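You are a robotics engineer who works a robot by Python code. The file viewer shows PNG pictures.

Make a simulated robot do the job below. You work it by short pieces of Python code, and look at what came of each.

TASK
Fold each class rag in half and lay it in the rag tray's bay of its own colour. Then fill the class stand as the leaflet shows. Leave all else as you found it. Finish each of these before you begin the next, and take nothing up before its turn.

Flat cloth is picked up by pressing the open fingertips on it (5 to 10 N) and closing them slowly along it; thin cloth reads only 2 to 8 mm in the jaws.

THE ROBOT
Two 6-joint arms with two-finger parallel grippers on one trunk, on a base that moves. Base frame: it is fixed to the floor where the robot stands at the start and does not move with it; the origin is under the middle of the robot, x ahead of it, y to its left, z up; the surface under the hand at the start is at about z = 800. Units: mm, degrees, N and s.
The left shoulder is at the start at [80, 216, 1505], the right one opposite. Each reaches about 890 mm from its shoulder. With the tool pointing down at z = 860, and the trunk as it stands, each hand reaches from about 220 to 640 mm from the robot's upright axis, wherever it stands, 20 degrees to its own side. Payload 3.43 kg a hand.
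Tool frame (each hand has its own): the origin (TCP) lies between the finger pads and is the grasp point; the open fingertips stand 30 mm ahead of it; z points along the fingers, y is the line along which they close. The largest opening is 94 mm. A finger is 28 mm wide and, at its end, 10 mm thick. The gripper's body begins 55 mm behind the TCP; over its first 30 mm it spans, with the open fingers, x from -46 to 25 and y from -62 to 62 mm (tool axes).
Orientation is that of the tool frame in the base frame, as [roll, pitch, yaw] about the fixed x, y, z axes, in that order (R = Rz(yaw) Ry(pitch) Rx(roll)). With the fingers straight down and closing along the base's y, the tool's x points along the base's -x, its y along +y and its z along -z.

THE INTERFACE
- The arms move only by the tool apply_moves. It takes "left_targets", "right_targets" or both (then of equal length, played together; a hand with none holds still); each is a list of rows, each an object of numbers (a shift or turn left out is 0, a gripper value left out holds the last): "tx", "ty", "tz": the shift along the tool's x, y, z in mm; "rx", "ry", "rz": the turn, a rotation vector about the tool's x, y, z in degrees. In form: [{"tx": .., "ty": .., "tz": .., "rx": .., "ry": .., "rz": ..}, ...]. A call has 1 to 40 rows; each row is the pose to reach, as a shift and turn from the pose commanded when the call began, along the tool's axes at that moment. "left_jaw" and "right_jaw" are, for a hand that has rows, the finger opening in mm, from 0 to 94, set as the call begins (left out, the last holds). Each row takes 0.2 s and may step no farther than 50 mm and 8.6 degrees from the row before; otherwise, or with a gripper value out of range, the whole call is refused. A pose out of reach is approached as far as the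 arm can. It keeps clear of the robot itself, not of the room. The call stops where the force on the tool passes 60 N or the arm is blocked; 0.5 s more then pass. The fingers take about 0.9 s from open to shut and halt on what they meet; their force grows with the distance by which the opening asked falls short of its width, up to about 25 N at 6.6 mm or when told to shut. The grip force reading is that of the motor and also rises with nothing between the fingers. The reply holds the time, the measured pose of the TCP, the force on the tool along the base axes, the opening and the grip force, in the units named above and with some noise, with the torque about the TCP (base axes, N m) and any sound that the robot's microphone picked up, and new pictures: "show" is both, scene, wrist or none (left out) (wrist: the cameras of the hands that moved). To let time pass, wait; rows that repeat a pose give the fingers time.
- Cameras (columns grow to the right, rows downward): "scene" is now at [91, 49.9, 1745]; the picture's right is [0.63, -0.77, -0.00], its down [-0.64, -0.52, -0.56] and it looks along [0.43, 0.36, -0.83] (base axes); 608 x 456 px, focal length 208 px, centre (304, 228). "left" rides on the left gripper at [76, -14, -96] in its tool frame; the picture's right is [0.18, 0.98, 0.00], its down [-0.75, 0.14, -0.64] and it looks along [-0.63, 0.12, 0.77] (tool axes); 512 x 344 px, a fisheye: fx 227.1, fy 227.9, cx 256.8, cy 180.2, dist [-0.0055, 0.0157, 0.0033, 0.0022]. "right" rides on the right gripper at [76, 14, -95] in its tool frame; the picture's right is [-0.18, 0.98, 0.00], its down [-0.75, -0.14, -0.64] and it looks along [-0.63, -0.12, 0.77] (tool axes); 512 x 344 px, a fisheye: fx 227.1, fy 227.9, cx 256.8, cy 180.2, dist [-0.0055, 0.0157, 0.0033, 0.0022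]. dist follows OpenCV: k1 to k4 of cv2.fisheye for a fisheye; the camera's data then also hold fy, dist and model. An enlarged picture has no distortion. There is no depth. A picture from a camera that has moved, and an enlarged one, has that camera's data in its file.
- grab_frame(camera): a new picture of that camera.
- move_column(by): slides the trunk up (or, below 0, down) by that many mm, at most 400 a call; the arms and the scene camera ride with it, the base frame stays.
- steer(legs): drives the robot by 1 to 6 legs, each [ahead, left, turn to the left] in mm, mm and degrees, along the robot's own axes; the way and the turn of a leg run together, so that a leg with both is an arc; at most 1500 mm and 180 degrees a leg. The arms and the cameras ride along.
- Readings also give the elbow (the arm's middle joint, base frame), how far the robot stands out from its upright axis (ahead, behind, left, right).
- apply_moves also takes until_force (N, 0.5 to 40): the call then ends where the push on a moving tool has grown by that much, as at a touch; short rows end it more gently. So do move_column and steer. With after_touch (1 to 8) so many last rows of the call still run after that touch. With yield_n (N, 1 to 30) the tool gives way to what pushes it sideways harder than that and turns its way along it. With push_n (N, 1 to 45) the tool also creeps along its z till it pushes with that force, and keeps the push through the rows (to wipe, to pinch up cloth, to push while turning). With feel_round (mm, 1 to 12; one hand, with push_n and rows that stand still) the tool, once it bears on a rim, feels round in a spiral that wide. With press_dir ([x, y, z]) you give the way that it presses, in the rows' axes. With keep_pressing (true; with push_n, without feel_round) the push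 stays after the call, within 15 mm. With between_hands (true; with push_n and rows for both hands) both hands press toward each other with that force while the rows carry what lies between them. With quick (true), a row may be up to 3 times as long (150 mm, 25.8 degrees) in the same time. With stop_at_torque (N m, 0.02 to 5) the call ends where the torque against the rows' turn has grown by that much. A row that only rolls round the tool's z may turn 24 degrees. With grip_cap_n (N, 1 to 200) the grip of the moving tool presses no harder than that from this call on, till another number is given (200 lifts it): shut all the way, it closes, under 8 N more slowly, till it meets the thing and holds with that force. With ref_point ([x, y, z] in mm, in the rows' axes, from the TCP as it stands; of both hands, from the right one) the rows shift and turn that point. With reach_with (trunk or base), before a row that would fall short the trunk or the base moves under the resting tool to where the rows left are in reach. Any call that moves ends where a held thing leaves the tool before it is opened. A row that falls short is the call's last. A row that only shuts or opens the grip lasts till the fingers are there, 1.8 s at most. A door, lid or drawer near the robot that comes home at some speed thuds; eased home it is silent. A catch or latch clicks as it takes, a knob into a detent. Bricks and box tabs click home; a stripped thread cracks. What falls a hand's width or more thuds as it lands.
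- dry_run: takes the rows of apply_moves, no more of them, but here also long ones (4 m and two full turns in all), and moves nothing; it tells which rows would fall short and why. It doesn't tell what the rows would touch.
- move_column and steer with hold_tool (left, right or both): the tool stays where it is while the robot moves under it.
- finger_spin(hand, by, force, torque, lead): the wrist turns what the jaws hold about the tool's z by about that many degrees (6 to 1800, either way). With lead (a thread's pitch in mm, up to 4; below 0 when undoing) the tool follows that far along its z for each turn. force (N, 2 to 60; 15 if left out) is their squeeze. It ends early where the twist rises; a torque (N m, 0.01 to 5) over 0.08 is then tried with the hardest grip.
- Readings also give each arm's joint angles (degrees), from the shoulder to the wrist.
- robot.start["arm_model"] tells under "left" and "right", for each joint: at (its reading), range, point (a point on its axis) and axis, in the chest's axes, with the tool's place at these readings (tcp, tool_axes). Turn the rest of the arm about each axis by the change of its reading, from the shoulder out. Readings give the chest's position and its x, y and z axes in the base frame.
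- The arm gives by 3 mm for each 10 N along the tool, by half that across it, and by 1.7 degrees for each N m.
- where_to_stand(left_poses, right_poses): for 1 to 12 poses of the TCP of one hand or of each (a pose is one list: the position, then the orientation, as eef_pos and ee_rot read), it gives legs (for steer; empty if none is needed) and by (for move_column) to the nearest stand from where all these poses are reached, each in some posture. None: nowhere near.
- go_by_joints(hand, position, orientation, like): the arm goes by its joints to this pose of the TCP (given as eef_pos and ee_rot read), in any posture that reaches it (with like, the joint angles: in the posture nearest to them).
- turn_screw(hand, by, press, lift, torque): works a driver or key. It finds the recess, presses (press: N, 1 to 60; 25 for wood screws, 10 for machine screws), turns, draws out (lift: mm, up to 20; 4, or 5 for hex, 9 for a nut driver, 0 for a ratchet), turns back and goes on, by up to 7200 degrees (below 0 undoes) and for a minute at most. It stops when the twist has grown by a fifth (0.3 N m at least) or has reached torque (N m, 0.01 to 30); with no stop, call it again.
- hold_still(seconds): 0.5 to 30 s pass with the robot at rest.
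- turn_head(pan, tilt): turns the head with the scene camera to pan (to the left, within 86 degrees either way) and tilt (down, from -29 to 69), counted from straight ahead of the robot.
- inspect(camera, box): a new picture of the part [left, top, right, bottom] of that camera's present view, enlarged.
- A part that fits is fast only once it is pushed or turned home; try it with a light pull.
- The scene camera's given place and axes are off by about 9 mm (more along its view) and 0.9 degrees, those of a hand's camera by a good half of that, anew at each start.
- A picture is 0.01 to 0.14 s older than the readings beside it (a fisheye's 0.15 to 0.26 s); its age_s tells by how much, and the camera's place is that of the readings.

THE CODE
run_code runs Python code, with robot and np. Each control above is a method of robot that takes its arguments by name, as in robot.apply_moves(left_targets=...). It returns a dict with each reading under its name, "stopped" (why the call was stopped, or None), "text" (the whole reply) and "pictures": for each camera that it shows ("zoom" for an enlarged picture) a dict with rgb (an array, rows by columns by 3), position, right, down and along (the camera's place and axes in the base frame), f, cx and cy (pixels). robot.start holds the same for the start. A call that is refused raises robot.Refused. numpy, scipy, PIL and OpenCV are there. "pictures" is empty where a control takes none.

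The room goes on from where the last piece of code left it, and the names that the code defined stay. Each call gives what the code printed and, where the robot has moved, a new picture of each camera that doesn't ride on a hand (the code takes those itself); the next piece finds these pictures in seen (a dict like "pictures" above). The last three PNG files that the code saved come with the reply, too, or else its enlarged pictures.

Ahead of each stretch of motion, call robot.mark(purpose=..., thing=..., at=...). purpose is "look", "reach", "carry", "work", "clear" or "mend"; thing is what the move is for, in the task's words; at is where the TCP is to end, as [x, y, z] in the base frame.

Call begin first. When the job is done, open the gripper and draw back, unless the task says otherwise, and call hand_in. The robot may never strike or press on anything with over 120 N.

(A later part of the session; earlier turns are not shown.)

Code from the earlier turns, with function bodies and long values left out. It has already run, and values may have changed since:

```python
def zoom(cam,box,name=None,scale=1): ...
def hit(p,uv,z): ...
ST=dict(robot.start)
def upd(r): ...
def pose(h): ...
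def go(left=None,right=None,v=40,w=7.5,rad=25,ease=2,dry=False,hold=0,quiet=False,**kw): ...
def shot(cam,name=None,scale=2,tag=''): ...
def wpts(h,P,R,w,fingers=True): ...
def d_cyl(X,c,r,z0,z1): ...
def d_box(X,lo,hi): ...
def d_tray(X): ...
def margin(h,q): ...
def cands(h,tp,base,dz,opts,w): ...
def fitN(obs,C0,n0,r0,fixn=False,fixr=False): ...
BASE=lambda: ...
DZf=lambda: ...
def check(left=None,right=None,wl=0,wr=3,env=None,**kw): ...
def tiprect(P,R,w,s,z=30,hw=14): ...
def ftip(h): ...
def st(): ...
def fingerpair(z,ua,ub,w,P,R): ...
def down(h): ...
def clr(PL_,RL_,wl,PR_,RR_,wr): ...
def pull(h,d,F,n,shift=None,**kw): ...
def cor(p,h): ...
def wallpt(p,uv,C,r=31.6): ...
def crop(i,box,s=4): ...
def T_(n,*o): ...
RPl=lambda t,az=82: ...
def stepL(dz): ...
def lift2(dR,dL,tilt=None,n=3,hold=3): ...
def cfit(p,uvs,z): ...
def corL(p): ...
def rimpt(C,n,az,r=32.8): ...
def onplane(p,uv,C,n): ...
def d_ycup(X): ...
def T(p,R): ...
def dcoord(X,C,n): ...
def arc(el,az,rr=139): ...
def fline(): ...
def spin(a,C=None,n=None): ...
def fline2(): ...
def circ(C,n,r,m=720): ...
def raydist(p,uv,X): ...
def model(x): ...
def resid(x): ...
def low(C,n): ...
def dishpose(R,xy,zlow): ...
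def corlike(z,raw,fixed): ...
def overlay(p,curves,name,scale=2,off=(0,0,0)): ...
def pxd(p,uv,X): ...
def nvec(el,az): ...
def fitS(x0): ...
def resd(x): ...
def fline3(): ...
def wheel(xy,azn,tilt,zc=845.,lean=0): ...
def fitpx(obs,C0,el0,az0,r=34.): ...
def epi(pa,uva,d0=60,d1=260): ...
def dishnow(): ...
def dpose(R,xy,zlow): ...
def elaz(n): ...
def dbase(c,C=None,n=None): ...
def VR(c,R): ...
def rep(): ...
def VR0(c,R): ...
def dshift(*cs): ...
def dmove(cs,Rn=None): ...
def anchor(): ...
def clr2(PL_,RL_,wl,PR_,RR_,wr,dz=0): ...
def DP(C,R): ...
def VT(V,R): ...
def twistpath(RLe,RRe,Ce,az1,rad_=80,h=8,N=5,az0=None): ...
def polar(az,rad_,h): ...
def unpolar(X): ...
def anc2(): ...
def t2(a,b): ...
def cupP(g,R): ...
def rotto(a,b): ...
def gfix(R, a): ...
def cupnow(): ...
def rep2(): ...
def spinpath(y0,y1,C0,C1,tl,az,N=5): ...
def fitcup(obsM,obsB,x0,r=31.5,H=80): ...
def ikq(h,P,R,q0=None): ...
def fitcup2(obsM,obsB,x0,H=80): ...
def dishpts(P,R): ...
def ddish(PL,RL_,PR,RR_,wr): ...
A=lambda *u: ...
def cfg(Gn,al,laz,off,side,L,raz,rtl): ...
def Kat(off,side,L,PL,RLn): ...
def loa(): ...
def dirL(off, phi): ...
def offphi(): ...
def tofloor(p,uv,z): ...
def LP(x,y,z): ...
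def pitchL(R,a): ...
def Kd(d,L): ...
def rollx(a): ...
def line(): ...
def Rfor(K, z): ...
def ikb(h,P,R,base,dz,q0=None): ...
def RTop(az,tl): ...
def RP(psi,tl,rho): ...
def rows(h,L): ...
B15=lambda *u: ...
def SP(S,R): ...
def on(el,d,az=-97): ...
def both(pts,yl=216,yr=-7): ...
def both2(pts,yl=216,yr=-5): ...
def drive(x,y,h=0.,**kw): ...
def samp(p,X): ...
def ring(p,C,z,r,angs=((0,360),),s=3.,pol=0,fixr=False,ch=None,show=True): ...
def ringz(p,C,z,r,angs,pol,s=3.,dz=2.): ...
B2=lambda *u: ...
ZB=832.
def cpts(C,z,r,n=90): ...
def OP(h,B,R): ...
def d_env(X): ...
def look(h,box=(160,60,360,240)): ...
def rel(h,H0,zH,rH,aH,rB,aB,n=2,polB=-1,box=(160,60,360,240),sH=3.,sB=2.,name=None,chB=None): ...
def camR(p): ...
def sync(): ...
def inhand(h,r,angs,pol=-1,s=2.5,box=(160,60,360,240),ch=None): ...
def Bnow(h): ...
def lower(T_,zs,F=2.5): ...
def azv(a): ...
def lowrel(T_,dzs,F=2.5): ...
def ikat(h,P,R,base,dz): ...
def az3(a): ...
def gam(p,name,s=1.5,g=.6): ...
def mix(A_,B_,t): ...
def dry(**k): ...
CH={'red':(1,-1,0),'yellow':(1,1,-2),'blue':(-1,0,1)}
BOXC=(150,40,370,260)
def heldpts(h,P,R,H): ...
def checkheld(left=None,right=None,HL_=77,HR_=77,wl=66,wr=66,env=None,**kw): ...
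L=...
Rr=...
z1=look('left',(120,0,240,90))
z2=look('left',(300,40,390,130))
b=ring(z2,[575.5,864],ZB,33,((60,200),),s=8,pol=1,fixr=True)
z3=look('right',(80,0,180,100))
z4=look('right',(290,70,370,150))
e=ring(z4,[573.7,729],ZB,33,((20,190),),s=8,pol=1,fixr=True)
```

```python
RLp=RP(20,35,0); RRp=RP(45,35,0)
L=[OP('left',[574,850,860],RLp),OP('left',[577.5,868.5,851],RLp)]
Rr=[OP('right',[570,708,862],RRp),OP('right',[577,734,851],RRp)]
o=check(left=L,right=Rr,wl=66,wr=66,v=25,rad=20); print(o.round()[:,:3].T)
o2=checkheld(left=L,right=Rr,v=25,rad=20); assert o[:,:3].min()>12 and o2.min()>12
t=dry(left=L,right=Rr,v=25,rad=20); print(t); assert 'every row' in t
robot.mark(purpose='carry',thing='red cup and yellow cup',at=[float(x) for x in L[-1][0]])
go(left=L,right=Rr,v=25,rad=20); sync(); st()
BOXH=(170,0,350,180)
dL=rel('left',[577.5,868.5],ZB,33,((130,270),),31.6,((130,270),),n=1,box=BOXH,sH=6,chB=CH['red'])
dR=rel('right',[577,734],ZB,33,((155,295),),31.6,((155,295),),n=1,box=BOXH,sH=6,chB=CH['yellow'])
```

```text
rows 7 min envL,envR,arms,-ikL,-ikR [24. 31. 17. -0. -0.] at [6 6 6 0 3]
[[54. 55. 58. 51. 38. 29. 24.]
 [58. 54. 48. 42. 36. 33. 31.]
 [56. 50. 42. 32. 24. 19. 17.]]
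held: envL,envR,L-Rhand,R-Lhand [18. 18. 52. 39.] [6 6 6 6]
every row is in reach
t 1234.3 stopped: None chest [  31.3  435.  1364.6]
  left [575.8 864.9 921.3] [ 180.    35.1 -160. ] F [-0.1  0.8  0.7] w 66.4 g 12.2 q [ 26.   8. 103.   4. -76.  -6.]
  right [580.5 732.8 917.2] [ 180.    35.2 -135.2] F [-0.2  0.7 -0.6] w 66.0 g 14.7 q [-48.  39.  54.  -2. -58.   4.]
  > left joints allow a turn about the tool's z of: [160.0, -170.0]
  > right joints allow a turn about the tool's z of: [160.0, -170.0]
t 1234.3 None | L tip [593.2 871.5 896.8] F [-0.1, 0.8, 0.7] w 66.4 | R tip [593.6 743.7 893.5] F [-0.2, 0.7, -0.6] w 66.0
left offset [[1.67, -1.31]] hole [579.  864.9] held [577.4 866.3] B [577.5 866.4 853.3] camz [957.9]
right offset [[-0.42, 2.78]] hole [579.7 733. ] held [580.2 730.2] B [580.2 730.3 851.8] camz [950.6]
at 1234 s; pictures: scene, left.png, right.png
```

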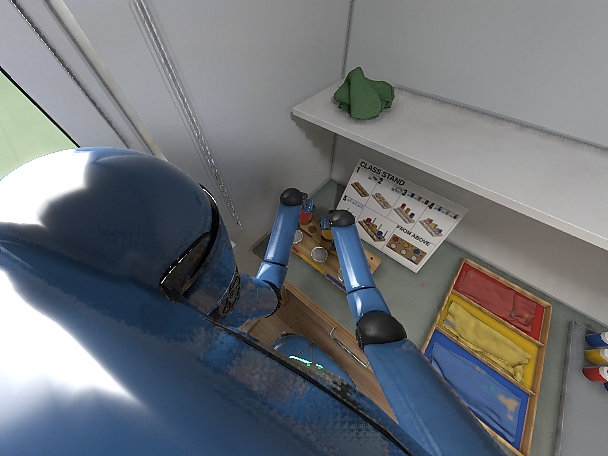

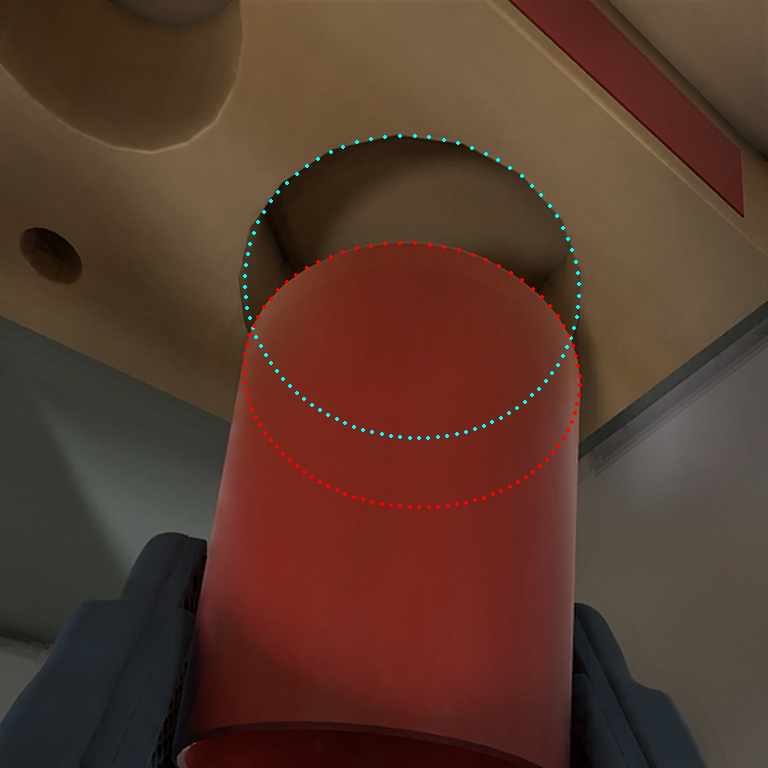

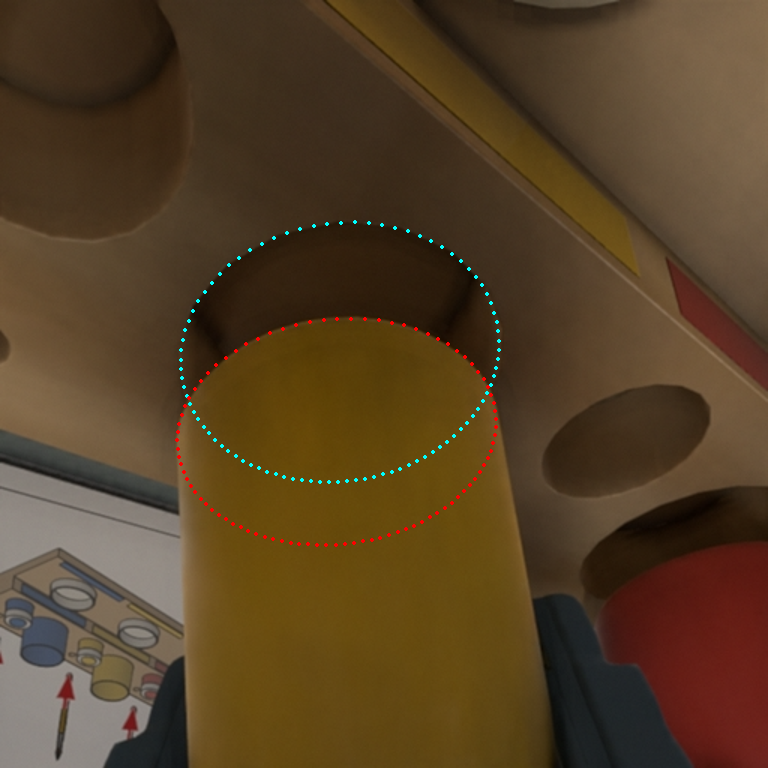

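```python
for h,C,an,col in(('left',[579,865],((105,295),),'red'),('right',[579.7,733],((135,315),),'yellow')):
    z=look(h,BOXH); B=Bnow(h); a=ring(z,C,ZB,33.3,an,s=3,pol=1); c=ring(z,B,B[2],31.6,an,s=2,pol=-1,ch=CH[col]); print(h,(a-c).round(2),B.round(1))
```

```text
ring z 832.0 C [580.1 865.4] r 33.99 n 59 med 0.1 inl 1.0
ring z 853.2821288874522 C [577.6 866.4] r 31.81 n 60 med 0.1 inl 0.92
left [ 2.5 -1.   2.2] [577.5 866.4 853.3]
ring z 832.0 C [579.7 732.8] r 32.83 n 59 med 0.17 inl 0.83
ring z 851.8119660661534 C [580.4 730.5] r 31.87 n 59 med 0.19 inl 0.95
right [-0.7  2.3  1. ] [580.2 730.3 851.8]
at 1234 s; pictures: 2618_zoom.png, 2619_zoom.png
```

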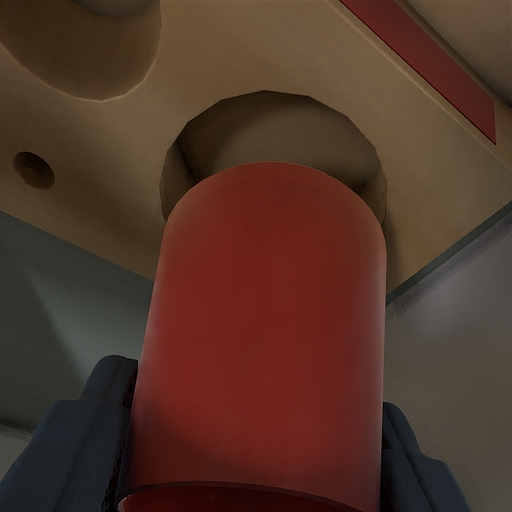

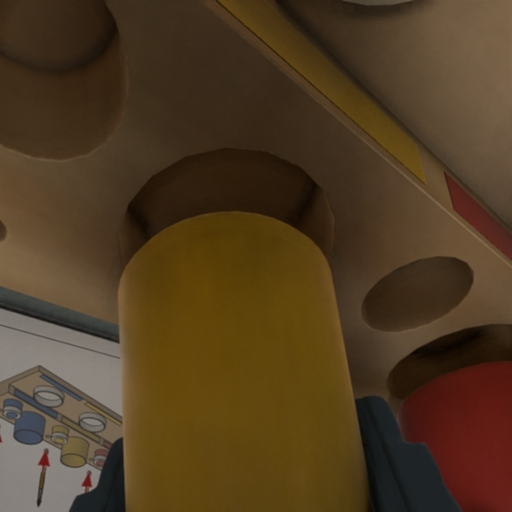

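```python
robot.mark(purpose='carry',thing='red cup and yellow cup',at=[578.,864.,876.])
lower({'left':(1.2,-1.5),'right':(-0.2,2.9)},{'left':[845,839,834,829,824,818,812,807,803],'right':[844,838,833,828,823,817,811,806,802]},F=2.5)
gam(zoom('left',list(BOXH)),'a.png',1.5,.7); gam(zoom('right',list(BOXH)),'b.png',1.5,.7)
```

```text
stopped in row 4 (left hand): the force on the tool changed by as much as was asked; the commanded pose now lies on the row's line, as far along as the tool got [('left', array([578.7, 865.7, 836.2]), [-0.4, 1.0, -0.7]), ('right', array([578.4, 736.6, 836.5]), [-0.6, -0.4, -0.5])]
at 1236 s; pictures: scene, a.png, b.png
```

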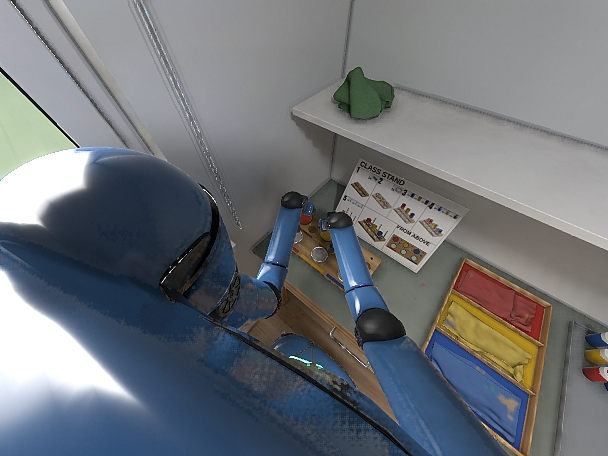

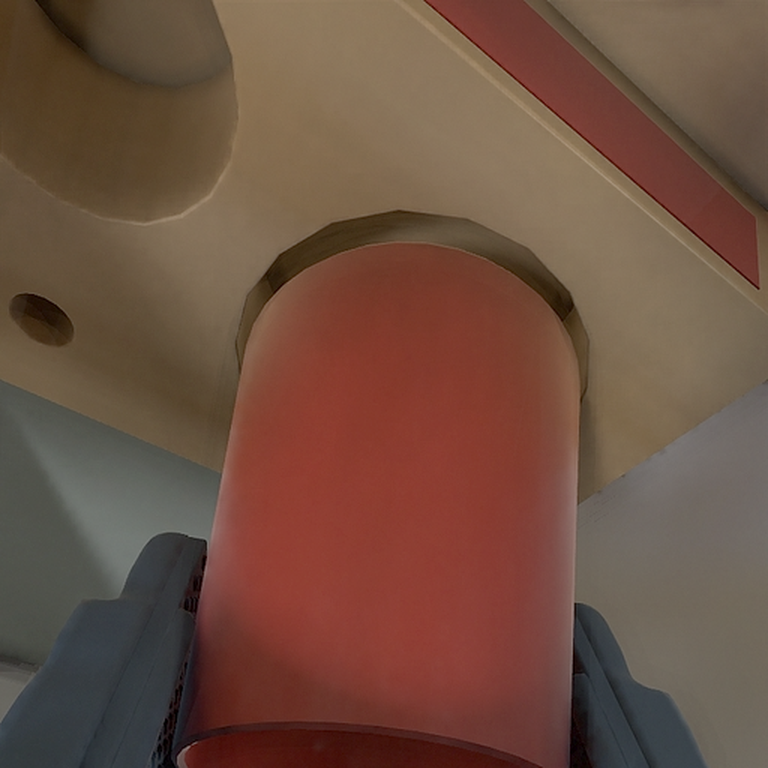

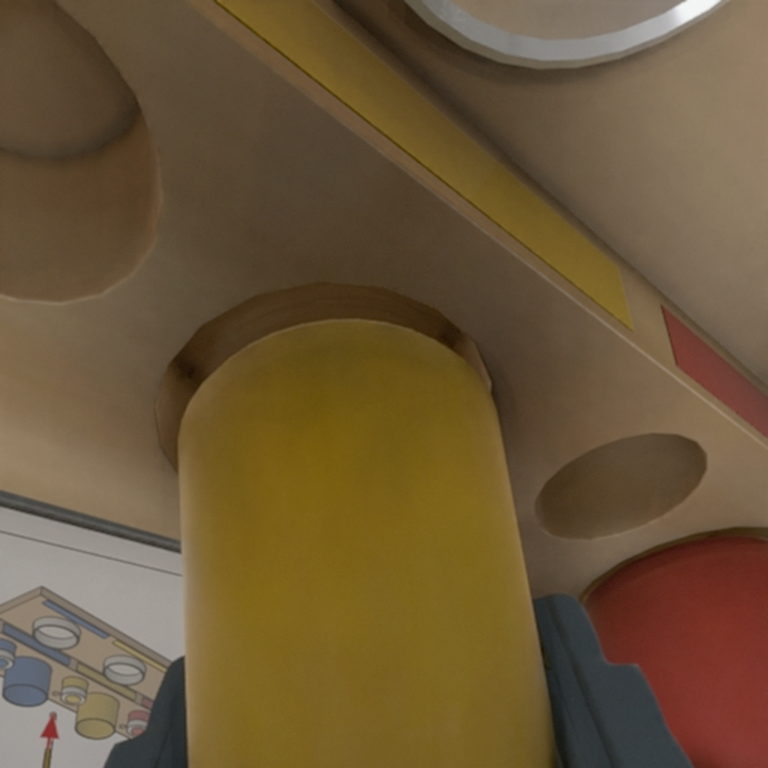

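```python
print(ST['chest position'])
for h,C,an,col in(('left',[577,865],((125,275),),'red'),('right',[579.7,733],((165,305),),'yellow')):
    z=look(h,BOXH); B=Bnow(h); c=ring(z,B,B[2],31.6,an,s=1.5,pol=-1,ch=CH[col],fixr=True,show=False)
    for zz in (B[2],B[2]-1.5,B[2]-3):
        a=ring(z,np.array(C)-(zz-832)*azv(20 if h=='left' else 45)*(1 if h=='right' else .5),zz,33.2,an,s=3,pol=1,show=False); print(h,round(zz,1),(a-c).round(2),a.round(1))
```

```text
[33.4, 434.9, 1364.0]
left 836.2 [-3.4 -2.   0.7] [575.3 863.6  32.3]
left 834.7 [-2.  -1.2  1.2] [576.7 864.3  32.8]
left 833.2 [-0.6 -0.5  1.7] [578.1 865.   33.3]
right 836.5 [-3.7 -5.5  0.5] [575.  731.3  32.1]
right 835.0 [-2.3 -4.4  1. ] [576.4 732.4  32.6]
right 833.5 [-0.9 -3.4  1.5] [577.8 733.5  33.1]
at 1236 s; pictures: 2626_zoom.png, 2627_zoom.png
```

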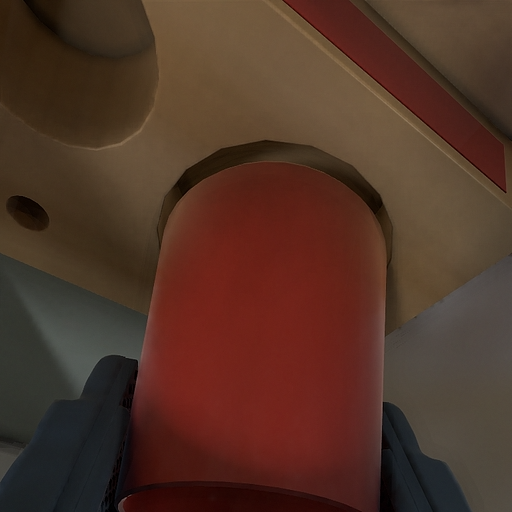

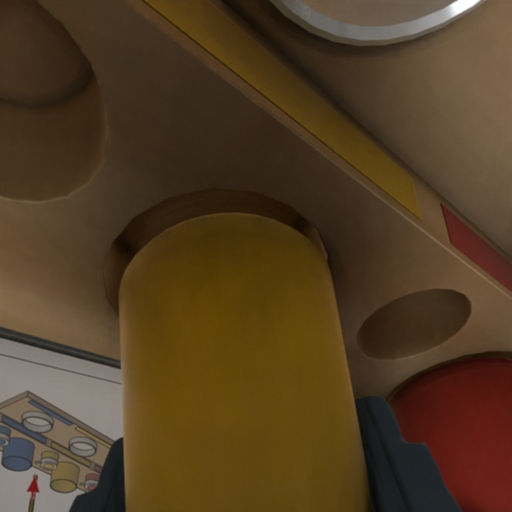

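```python
def slide(D,ks=(.35,.6,.8,.9,1.,1.05,1.05,1.05),F=3,**kw):
    a={}
    for h,d in D.items():
        P,R=pose(h); a[h+'_targets']=rows(h,[(P+np.r_[np.array(d)*k,0],R) for k in ks])
    r=upd(robot.apply_moves(**a,push_n=F,press_dir=down(list(D)[0]),**kw)); sync()
    print(r['stopped'],[(h,Bnow(h).round(1),ST[h+'_wrist_force'],ST[h+'_ft_torque']) for h in D]); return r
robot.mark(purpose='work',thing='red cup and yellow cup',at=[575.,863.,876.])
slide({'left':(-3.0,-1.8),'right':(-2.9,-4.9)})
gam(zoom('left',list(BOXH)),'a.png',1.5,.7); gam(zoom('right',list(BOXH)),'b.png',1.5,.7)
```

```text
None [('left', array([574.8, 864.1, 826.5]), [0.1, 0.5, -0.1], [-0.02, 0.0, 0.0]), ('right', array([576.2, 731.5, 826.9]), [-0.3, 0.7, 0.7], [-0.02, 0.0, -0.04])]
at 1238 s; pictures: scene, a.png, b.png
```

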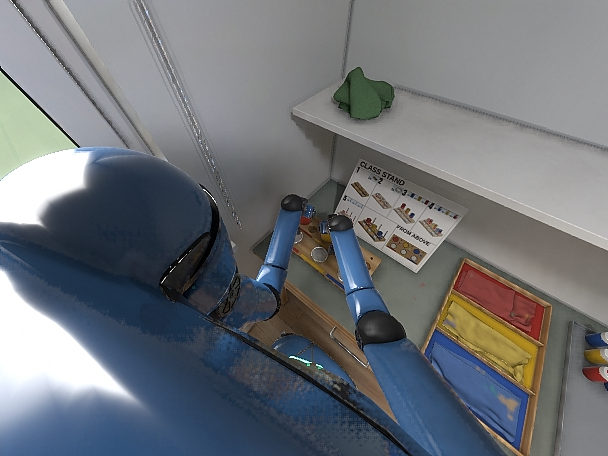

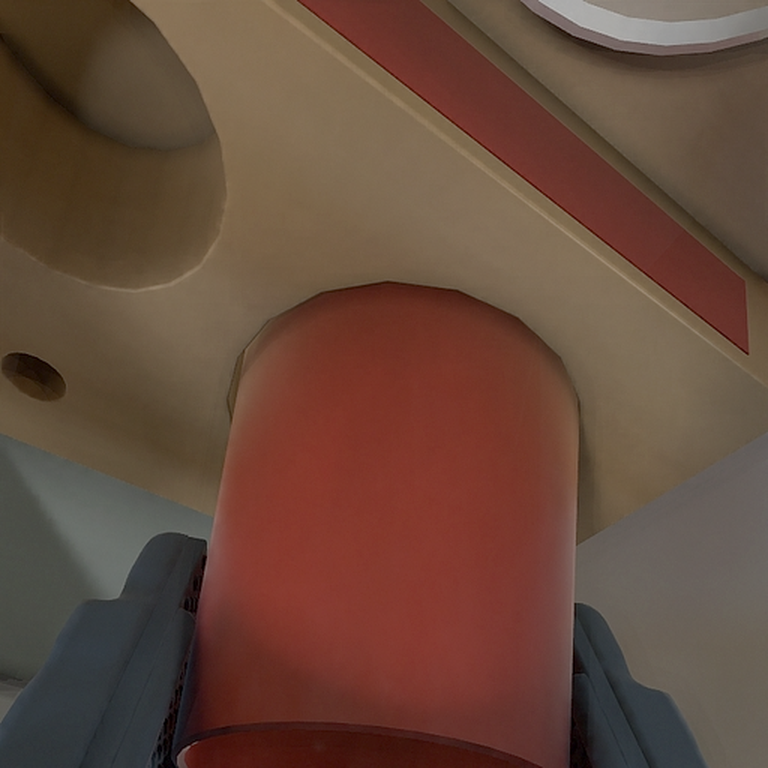

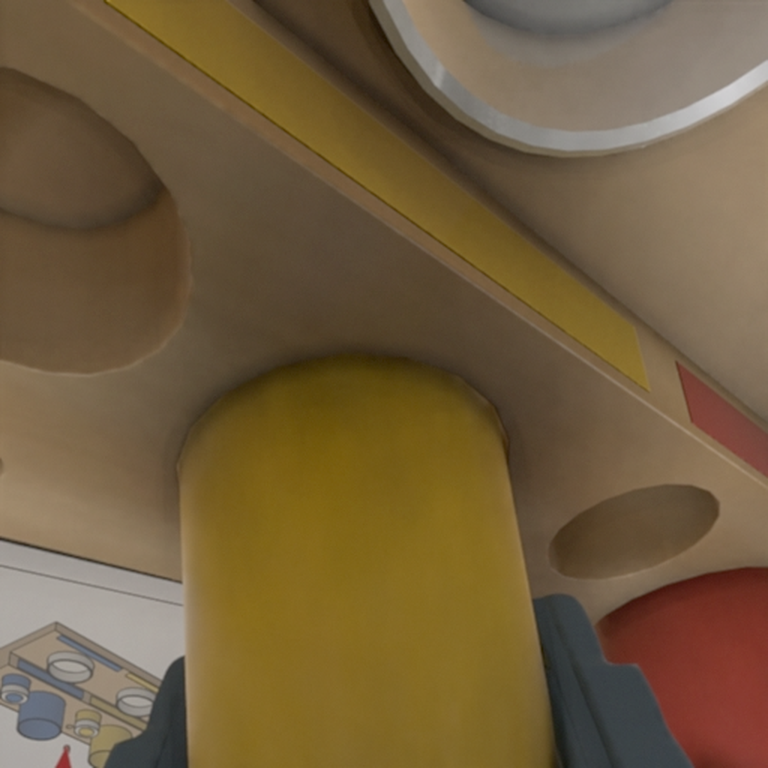

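```python
slide({'left':(0.2,-0.5),'right':(0,0)},ks=(1,)*8,F=5)
gam(zoom('left',[150,30,370,250]),'a.png',1.2,.7); gam(zoom('right',[150,30,370,250]),'b.png',1.2,.7)
```

```text
None [('left', array([575.3, 863.2, 809.9]), [-0.2, 0.0, 0.4], [0.02, 0.02, 0.01]), ('right', array([576.8, 730.9, 811.2]), [-0.1, -0.9, -0.1], [0.0, -0.01, -0.01])]
at 1240 s; pictures: scene, a.png, b.png
```

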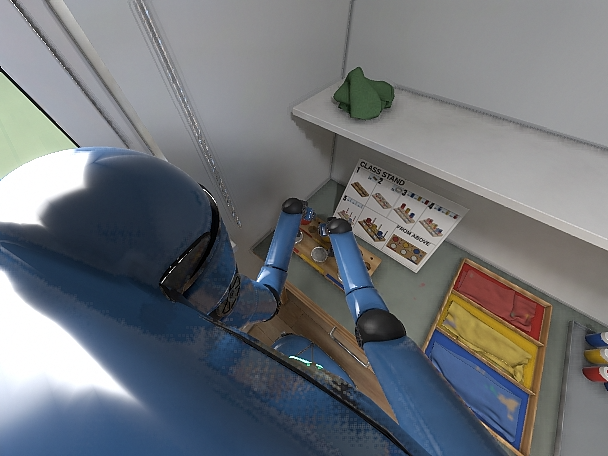

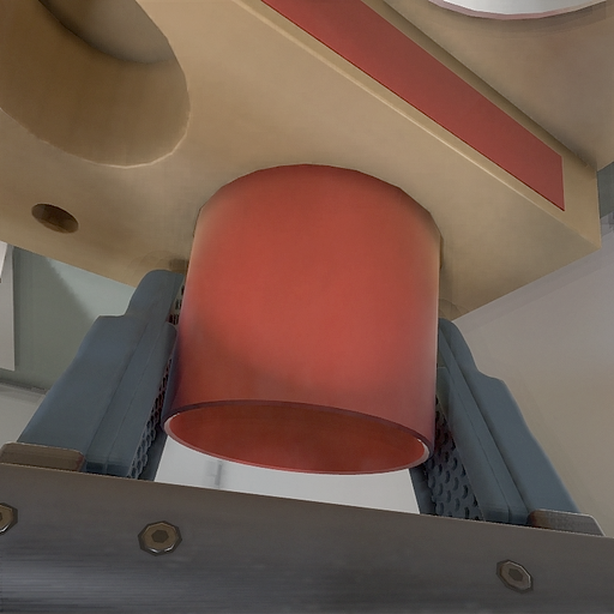

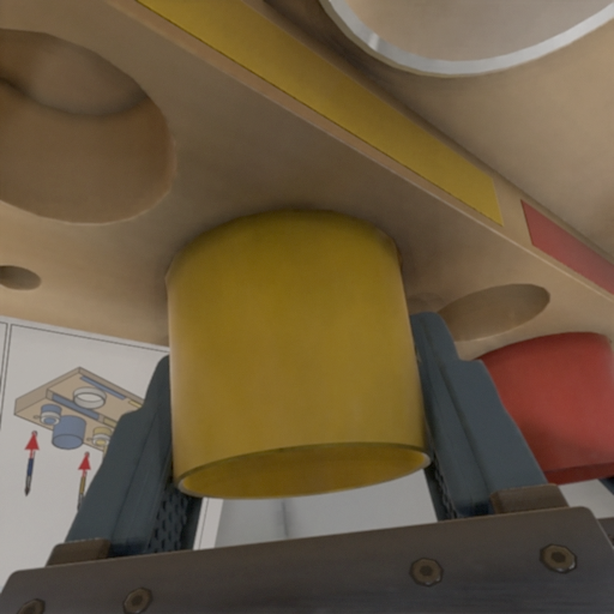

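```python
slide({'left':(0,0),'right':(0,0)},ks=(1,)*4,F=4); print(ST.get('left_mean force'),ST.get('right_mean force'))
```

```text
None [('left', array([576.1, 864.1, 808.1]), [1.3, 1.7, 3.9], [-0.03, 0.04, 0.01]), ('right', array([576.4, 731. , 807.1]), [1.3, 0.8, 4.0], [-0.09, 0.08, 0.06])]
[0.54, 0.59, 1.3] [0.15, 0.17, 0.51]
at 1241 s; pictures: scene
```

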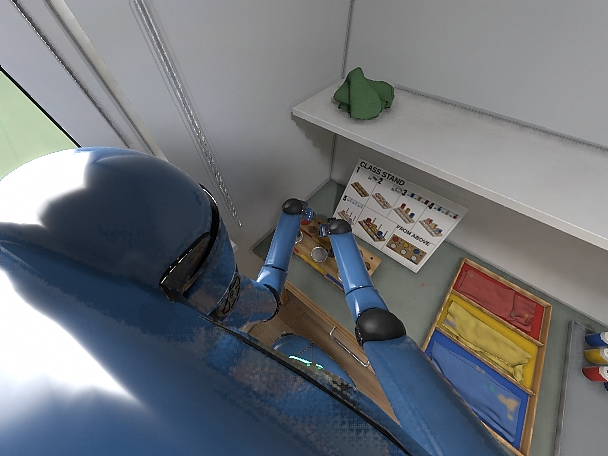

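```python
CRed=np.array([576,864.]); CYel=np.array([576.4,731.]); CBl=np.array([692,-250.])
PL,RL_=pose('left'); PR,RR_=pose('right')
RRc=RP(-45,35,0); GR=np.r_[CBl,870.]; HR=GR-72*RRc[:,2]
pre=HR+np.array([0,115,10.])
L=[(PL+np.array([-8,-3,30.]),RL_),(PL+np.array([-45,-14,85.]),RL_),(np.array([490,845,975.]),RP(22,35,0)),(np.array([485,845,975.]),RP(22,35,0)),(np.array([485,845,975.]),RP(22,35,0))]
Rr=[(PR+np.array([-6,-6,30.]),RR_),(PR+np.array([-32,-45,82.]),RR_),(np.array([550,450,955.]),RP(24,35,0)),(np.array([600,150,950.]),RP(-16,35,0)),(pre,RRc)]
o=check(left=L,right=Rr,wl=80,wr=80,v=42,rad=40); print(o.round()[:,:3].T)
print(dry(left=L,right=Rr,v=42,rad=40))
```

```text
rows 24 min envL,envR,arms,-ikL,-ikR [ 7.  6. 17. -0. -0.] at [ 0  1  0  3 13]
[[  7.   8.  31.  37.  38.  38.  39.  40.  41.  41.  41.  41.  41.  41.  41.  41.  41.  41.  41.  41.  41.  41.  41.  41.]
 [  8.   6.  29.  50.  59.  60.  61.  62.  62.  61.  58.  68.  58.  59.  84.  92.  91.  89.  87.  86.  84.  67.  54.  48.]
 [ 17.  22.  39.  67. 104. 143. 181. 220. 260. 285. 300. 312. 315. 315. 315. 315. 315. 315. 315. 315. 315. 315. 315. 315.]]
every row is in reach
at 1241 s; pictures: scene
```

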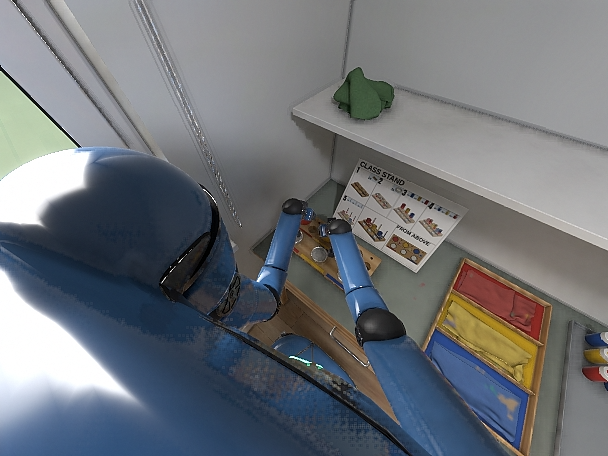

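```python
robot.mark(purpose='clear',thing='red cup and yellow cup',at=[485.,845.,975.])
upd(robot.apply_moves(left_targets=[{}],right_targets=[{}],left_jaw=80,right_jaw=80)); st()
robot.mark(purpose='reach',thing='blue cup',at=[float(x) for x in HR])
go(left=L,right=Rr,v=42,rad=40); sync(); st()
print(pose('right')[0]-pre)
shot('left','a.png',2); shot('right','b.png',2)
```

```text
t 1242.3 None | L tip [592.3 868.4 851.2] F [0.0, -0.5, 0.3] w 80.4 | R tip [589.3 744.4 848. ] F [0.2, 0.2, -0.2] w 80.1
t 1247.6 stopped: None chest [  33.4  433.8 1364.4]
  left [484.7 844.6 973. ] [ 179.9   34.8 -158.4] F [-0.6  0.2  0.5] w 80.4 g 0.1 q [ 30.  -3. 126.   4. -88.  -7.]
  right [ 663.7 -106.   935.1] [179.8  34.7 135.1] F [ 0.8  0.2 -0.3] w 80.1 g 0.0 q [ 28.  29.  74. -10. -70.  18.]
  > left joints allow a turn about the tool's z of: [160.0, -170.0]
  > right joints allow a turn about the tool's z of: [150.0, -190.0]
t 1247.6 None | L tip [502.1 850.4 947.1] F [-0.6, 0.2, 0.5] w 80.4 | R tip [ 675.7 -119.4  909.8] F [0.8, 0.2, -0.3] w 80.1
[ 0.8 -1.6 -4.5]
at 1248 s; pictures: scene, a.png, b.png
```

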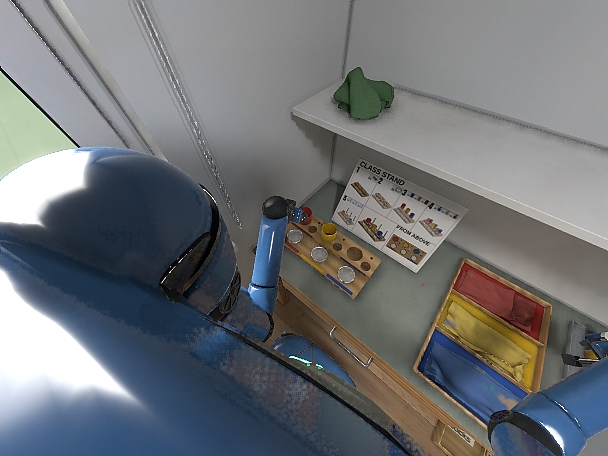

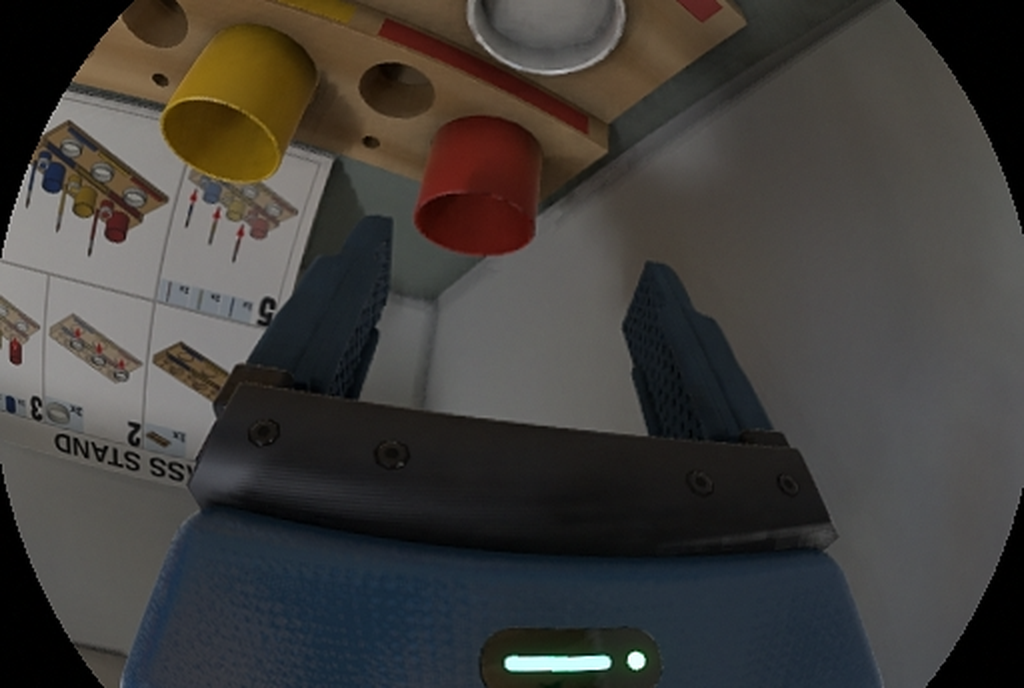

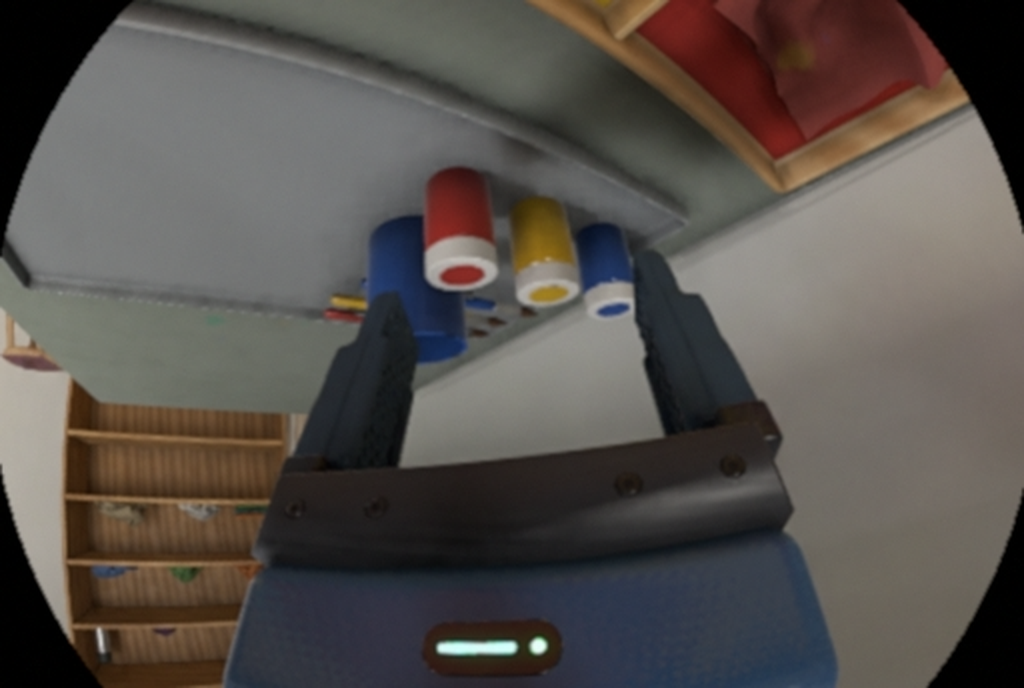

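```python
zp=look('right',(200,60,330,190)); ZP1=zp
POT={}
for col,C in (('red',(690,-182)),('yellow',(750,-182)),('blue',(810,-182))):
    pass
gam(zp,'a.png',2,.9)
print(zp['position'])
for px in ((112,93),(285,153),(405,203)):
    print(hit(zp,px,804))
```

```text
[586.1 -11.1 968.4]
[ 683.3 -164.5  804. ]
[ 743.5 -159.9  804. ]
[ 800.8 -159.2  804. ]
at 1248 s; pictures: a.png
```

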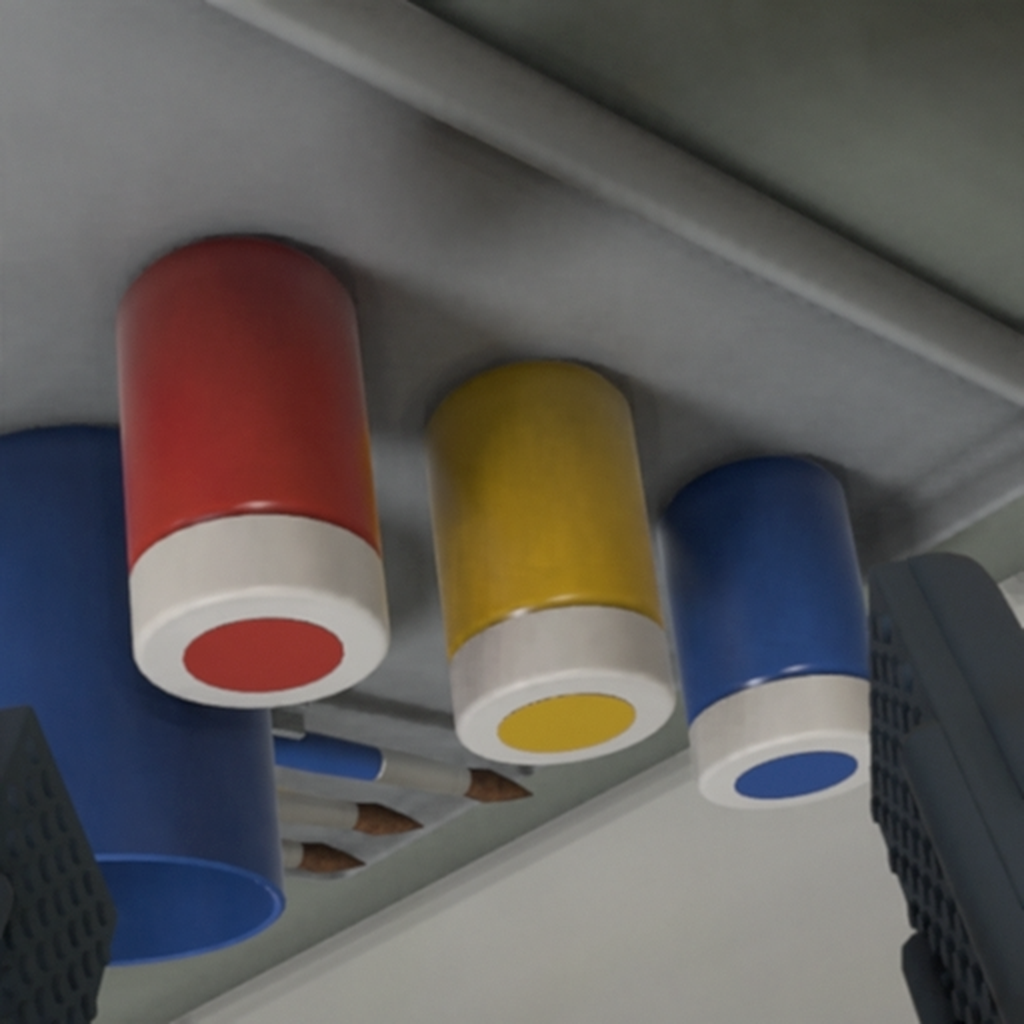

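```python
cp=np.array(zp['position']); ov=[]
for col,px,pl in (('red',(119,119),(132,327)),('yellow',(266,181),(283,361)),('blue',(380,229),(398,387))):
    f=hit(zp,px,804); u=(f-cp)[:2]; u/=np.linalg.norm(u); az=np.degrees(np.arctan2(-u[1],-u[0]))
    a=ring(zp,f[:2]+19*u,804,19,((az-70,az+70),),s=3,pol=-1,ch=CH[col])
    # lid height: ray through the lid's centre closest to the axis
    q=hit(zp,pl,870); d=q-cp; t=((a[:2]-cp[:2])@d[:2])/(d[:2]@d[:2]); X=cp+t*d; print(col,a.round(1),'lid',X.round(1)); POT[col]=a[:2]
    ov+=[(cpts(a,804,a[2]),'cyan'),(cpts(a,X[2],a[2]),'magenta')]
overlay(zp,ov,'a.png',2)
```

```text
ring z 804 C [ 698.2 -187.6] r 17.29 n 47 med 0.11 inl 1.0
red [ 698.2 -187.6   17.3] lid [ 698.  -187.7  862.1]
ring z 804 C [ 756.8 -187.5] r 16.86 n 47 med 0.08 inl 1.0
yellow [ 756.8 -187.5   16.9] lid [ 756.6 -187.7  862.4]
ring z 804 C [ 815.1 -187.7] r 16.29 n 47 med 0.12 inl 1.0
blue [ 815.1 -187.7   16.3] lid [ 815.  -187.8  862.6]
at 1248 s; pictures: a.png
```

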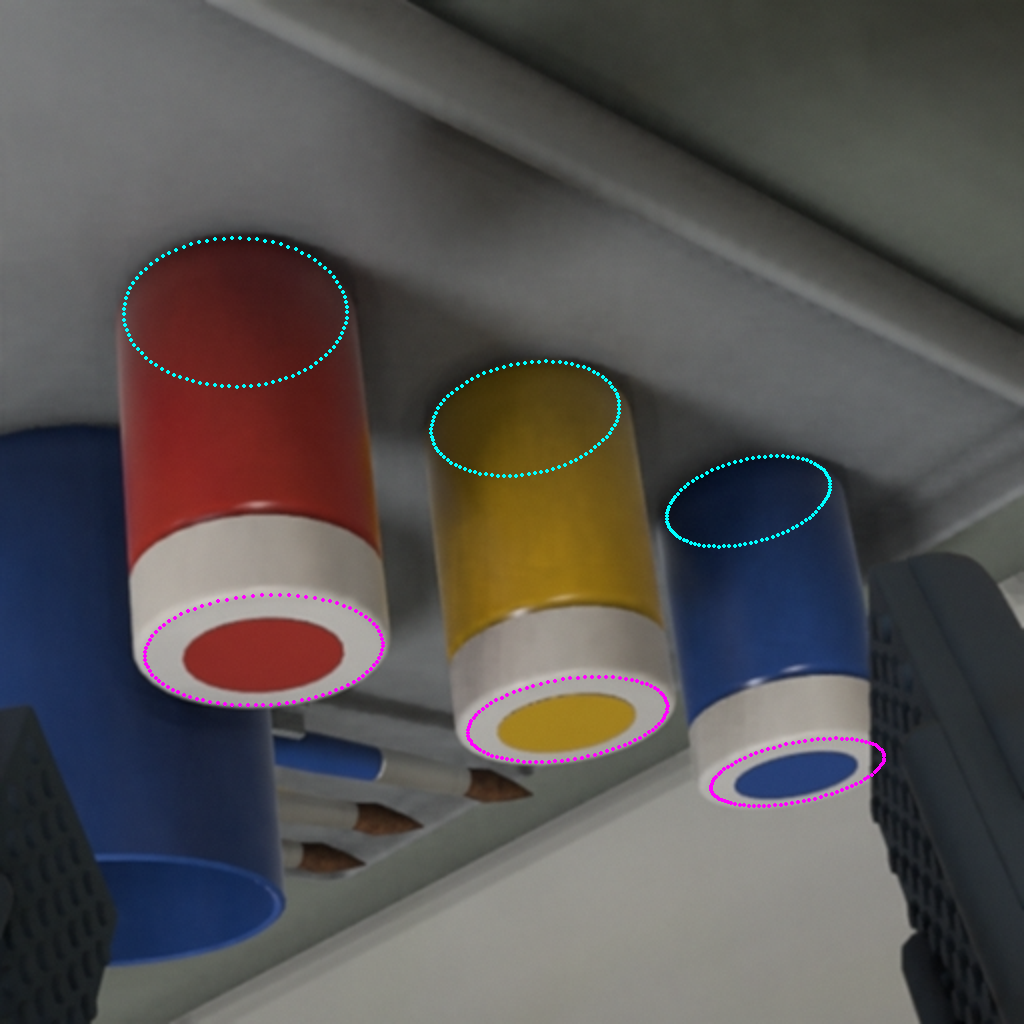

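```python
bx,by,bh=ST['robot x, y, heading']; print(bx,by,bh)
robot.mark(purpose='reach',thing='blue cup',at=[float(x) for x in HR])
drive(bx+3,by-115,bh); sync(); st()
zr=look('right',BOXC); gam(zr,'a.png',1.5,.9)
a=ring(zr,[697,-256],804,31.6,((65,205),),s=8,pol=-1,ch=CH['blue'],fixr=True)
overlay(zr,[(cpts(a,804,31.6),'white'),(cpts(a,881,31.6),'red')],'a.png',1.5)
```

```text
28.6 434.6 0.5
base [35.3, 318.1, -0.1] chest [34.2, 316.5, 1366.0] stopped None t 1249.5 stands out [685.0, 371.0, 466.0, 598.0]
t 1249.5 None | L tip [504.9 733.7 948. ] F [0.5, 0.2, -0.8] w 80.4 | R tip [ 677.4 -238.2  909.4] F [0.2, -0.4, -0.3] w 80.1
ring z 804 C [ 703.1 -253. ] r 31.6 n 47 med 0.1 inl 0.91
at 1249 s; pictures: scene, a.png
```

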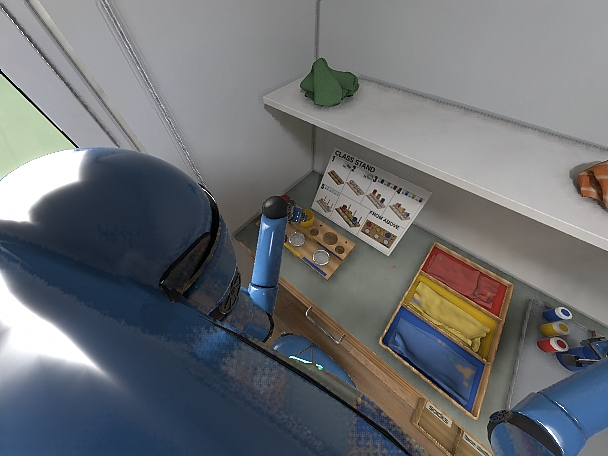

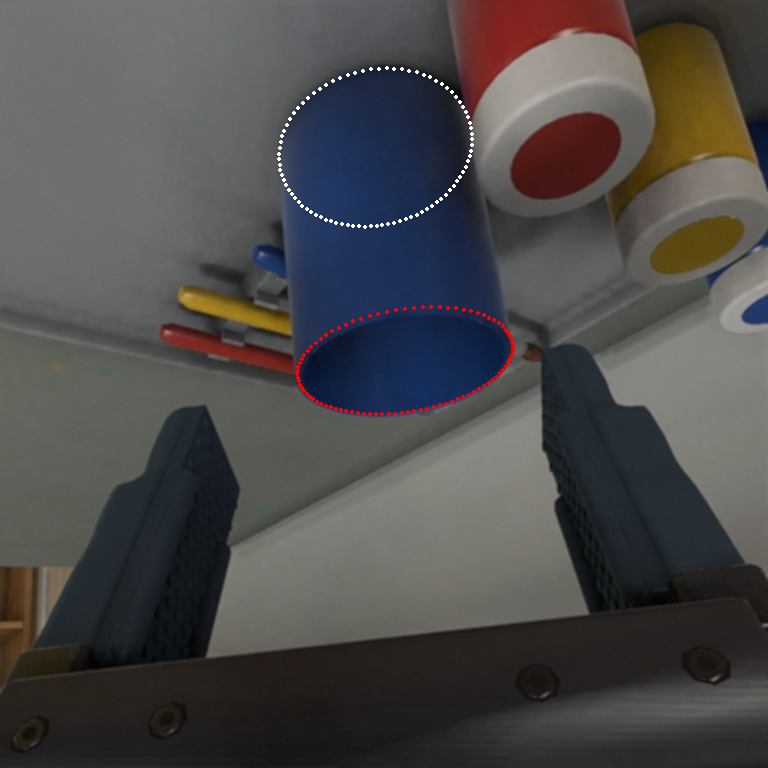

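```python
b=ring(zr,a,881,31.6,((-135,45),),s=3,pol=-1,ch=CH['blue'])
b2=ring(zr,a,881,31.6,((-135,45),),s=3,pol=-1,ch=CH['blue'],fixr=True)
pr=hit(zr,(566/1.5,156/1.5),862.3); py=hit(zr,(697/1.5,245/1.5),862.3); print(pr,py)
POT={'red':pr[:2],'yellow':py[:2],'blue':py[:2]+(py[:2]-pr[:2])}
POTZ={k:804 for k in POT}
BRBOX=[((655,-370,800),(850,-280,826))]
def d_env(X):
    d=[d_cyl(X,CBl,32,800,885),d_cyl(X,CYel,32,800,885),d_cyl(X,CRed,32,800,885),d_tray(X),d_box(X,(600,-1000,1268),(900,900,1400)),X[:,2].min()-804,
       d_box(X,(422,500,800),(530,917,830)),d_box(X,(525,500,800),(627,917,834)),d_box(X,(660,340,800),(800,765,1120)),946-X[:,1].max(),895-X[:,0].max()]
    d+=[d_cyl(X,POT[k],19,800,POTZ[k]+59) for k in POT]+[d_box(X,*b) for b in BRBOX]+[d_cyl(X,c,6,800,990) for c in BRUP]
    return min(d)
BRUP=[]
CBl=(a[:2]+b2[:2])/2; print(CBl)
GR=np.r_[CBl,870.]
for psi in (-35,-45,-55):
    Rc=RP(psi,35,0); X=wpts('right',GR,Rc,80); print(psi,[round(d_cyl(X,POT[k],19,800,863),1) for k in POT],ikat('right',GR,Rc,BASE(),DZf()))
```

```text
ring z 881 C [ 704.4 -255. ] r 31.51 n 60 med 0.1 inl 0.97
ring z 881 C [ 704.3 -254.9] r 31.6 n 60 med 0.1 inl 0.97
[ 698.3 -187.4  862.3] [ 758.1 -187.9  862.3]
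[ 703.7 -254. ]
-35 [np.float64(8.6), np.float64(8.4), np.float64(54.4)] ([30.0, 40.0, 44.0, -4.0, -49.0, 6.0], 0.0)
-45 [np.float64(15.3), np.float64(8.2), np.float64(53.1)] ([28.0, 41.0, 42.0, -13.0, -49.0, 22.0], 0.0)
-55 [np.float64(21.3), np.float64(7.3), np.float64(54.4)] ([26.0, 44.0, 37.0, -21.0, -50.0, 38.0], 0.0)
at 1249 s; pictures: none, as the robot has not moved
```

```python
Rr=[(GR-38*RRc[:,2]+np.array([0,0,3.]),RRc),(GR,RRc)]
o=check(right=Rr,wl=80,wr=80,v=15,rad=10); print(o.round()[:,1]); assert o[:,1].min()>5
t=dry(right=Rr,v=15,rad=10); print(t); assert 'every row' in t
robot.mark(purpose='reach',thing='blue cup',at=[float(x) for x in GR])
r=go(right=Rr,v=15,rad=10); sync(); st()
zr=look('right',BOXC); c=ring(zr,CBl,804,31.6,((65,205),),s=4,pol=-1,ch=CH['blue'],fixr=True)
P,R=pose('right'); print(P.round(1),(R.T@(np.r_[c[:2],P[2]]-P)).round(1))
overlay(zr,[(cpts(c,804,31.6),'white'),(cpts(c,881,31.6),'red')],'b.png',1.2)
```

```text
rows 8 min envL,envR,arms,-ikL,-ikR [ 71.   8. 315.  -0.  -0.] at [0 3 7 0 4]
[23. 16.  9.  8.  8.  8.  8.  8.]
every row is in reach
t 1251.6 stopped: None chest [  34.3  317.  1366. ]
  left [487.2 726.5 971.1] [ 179.9   34.7 -158.5] F [-0.4 -0.2  0. ] w 80.4 g 0.0 q [ 30.  -3. 126.   5. -88.  -7.]
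  right [ 703.1 -253.6  870.8] [-179.9   35.2  135.2] F [-0.2 -0.2 -0.3] w 80.1 g 0.0 q [ 28.  40.  44. -12. -50.  22.]
  > right joints allow a turn about the tool's z of: [150.0, -190.0]
t 1251.6 None | L tip [504.9 734.2 947.9] F [-0.4, -0.2, 0.0] w 80.4 | R tip [ 715.6 -265.6  846.8] F [-0.2, -0.2, -0.3] w 80.1
ring z 804 C [ 703.4 -253.4] r 31.6 n 47 med 0.11 inl 0.94
[ 703.4 -253.3  871.3] [-0.1  0.   0.1]
at 1252 s; pictures: scene, b.png
```

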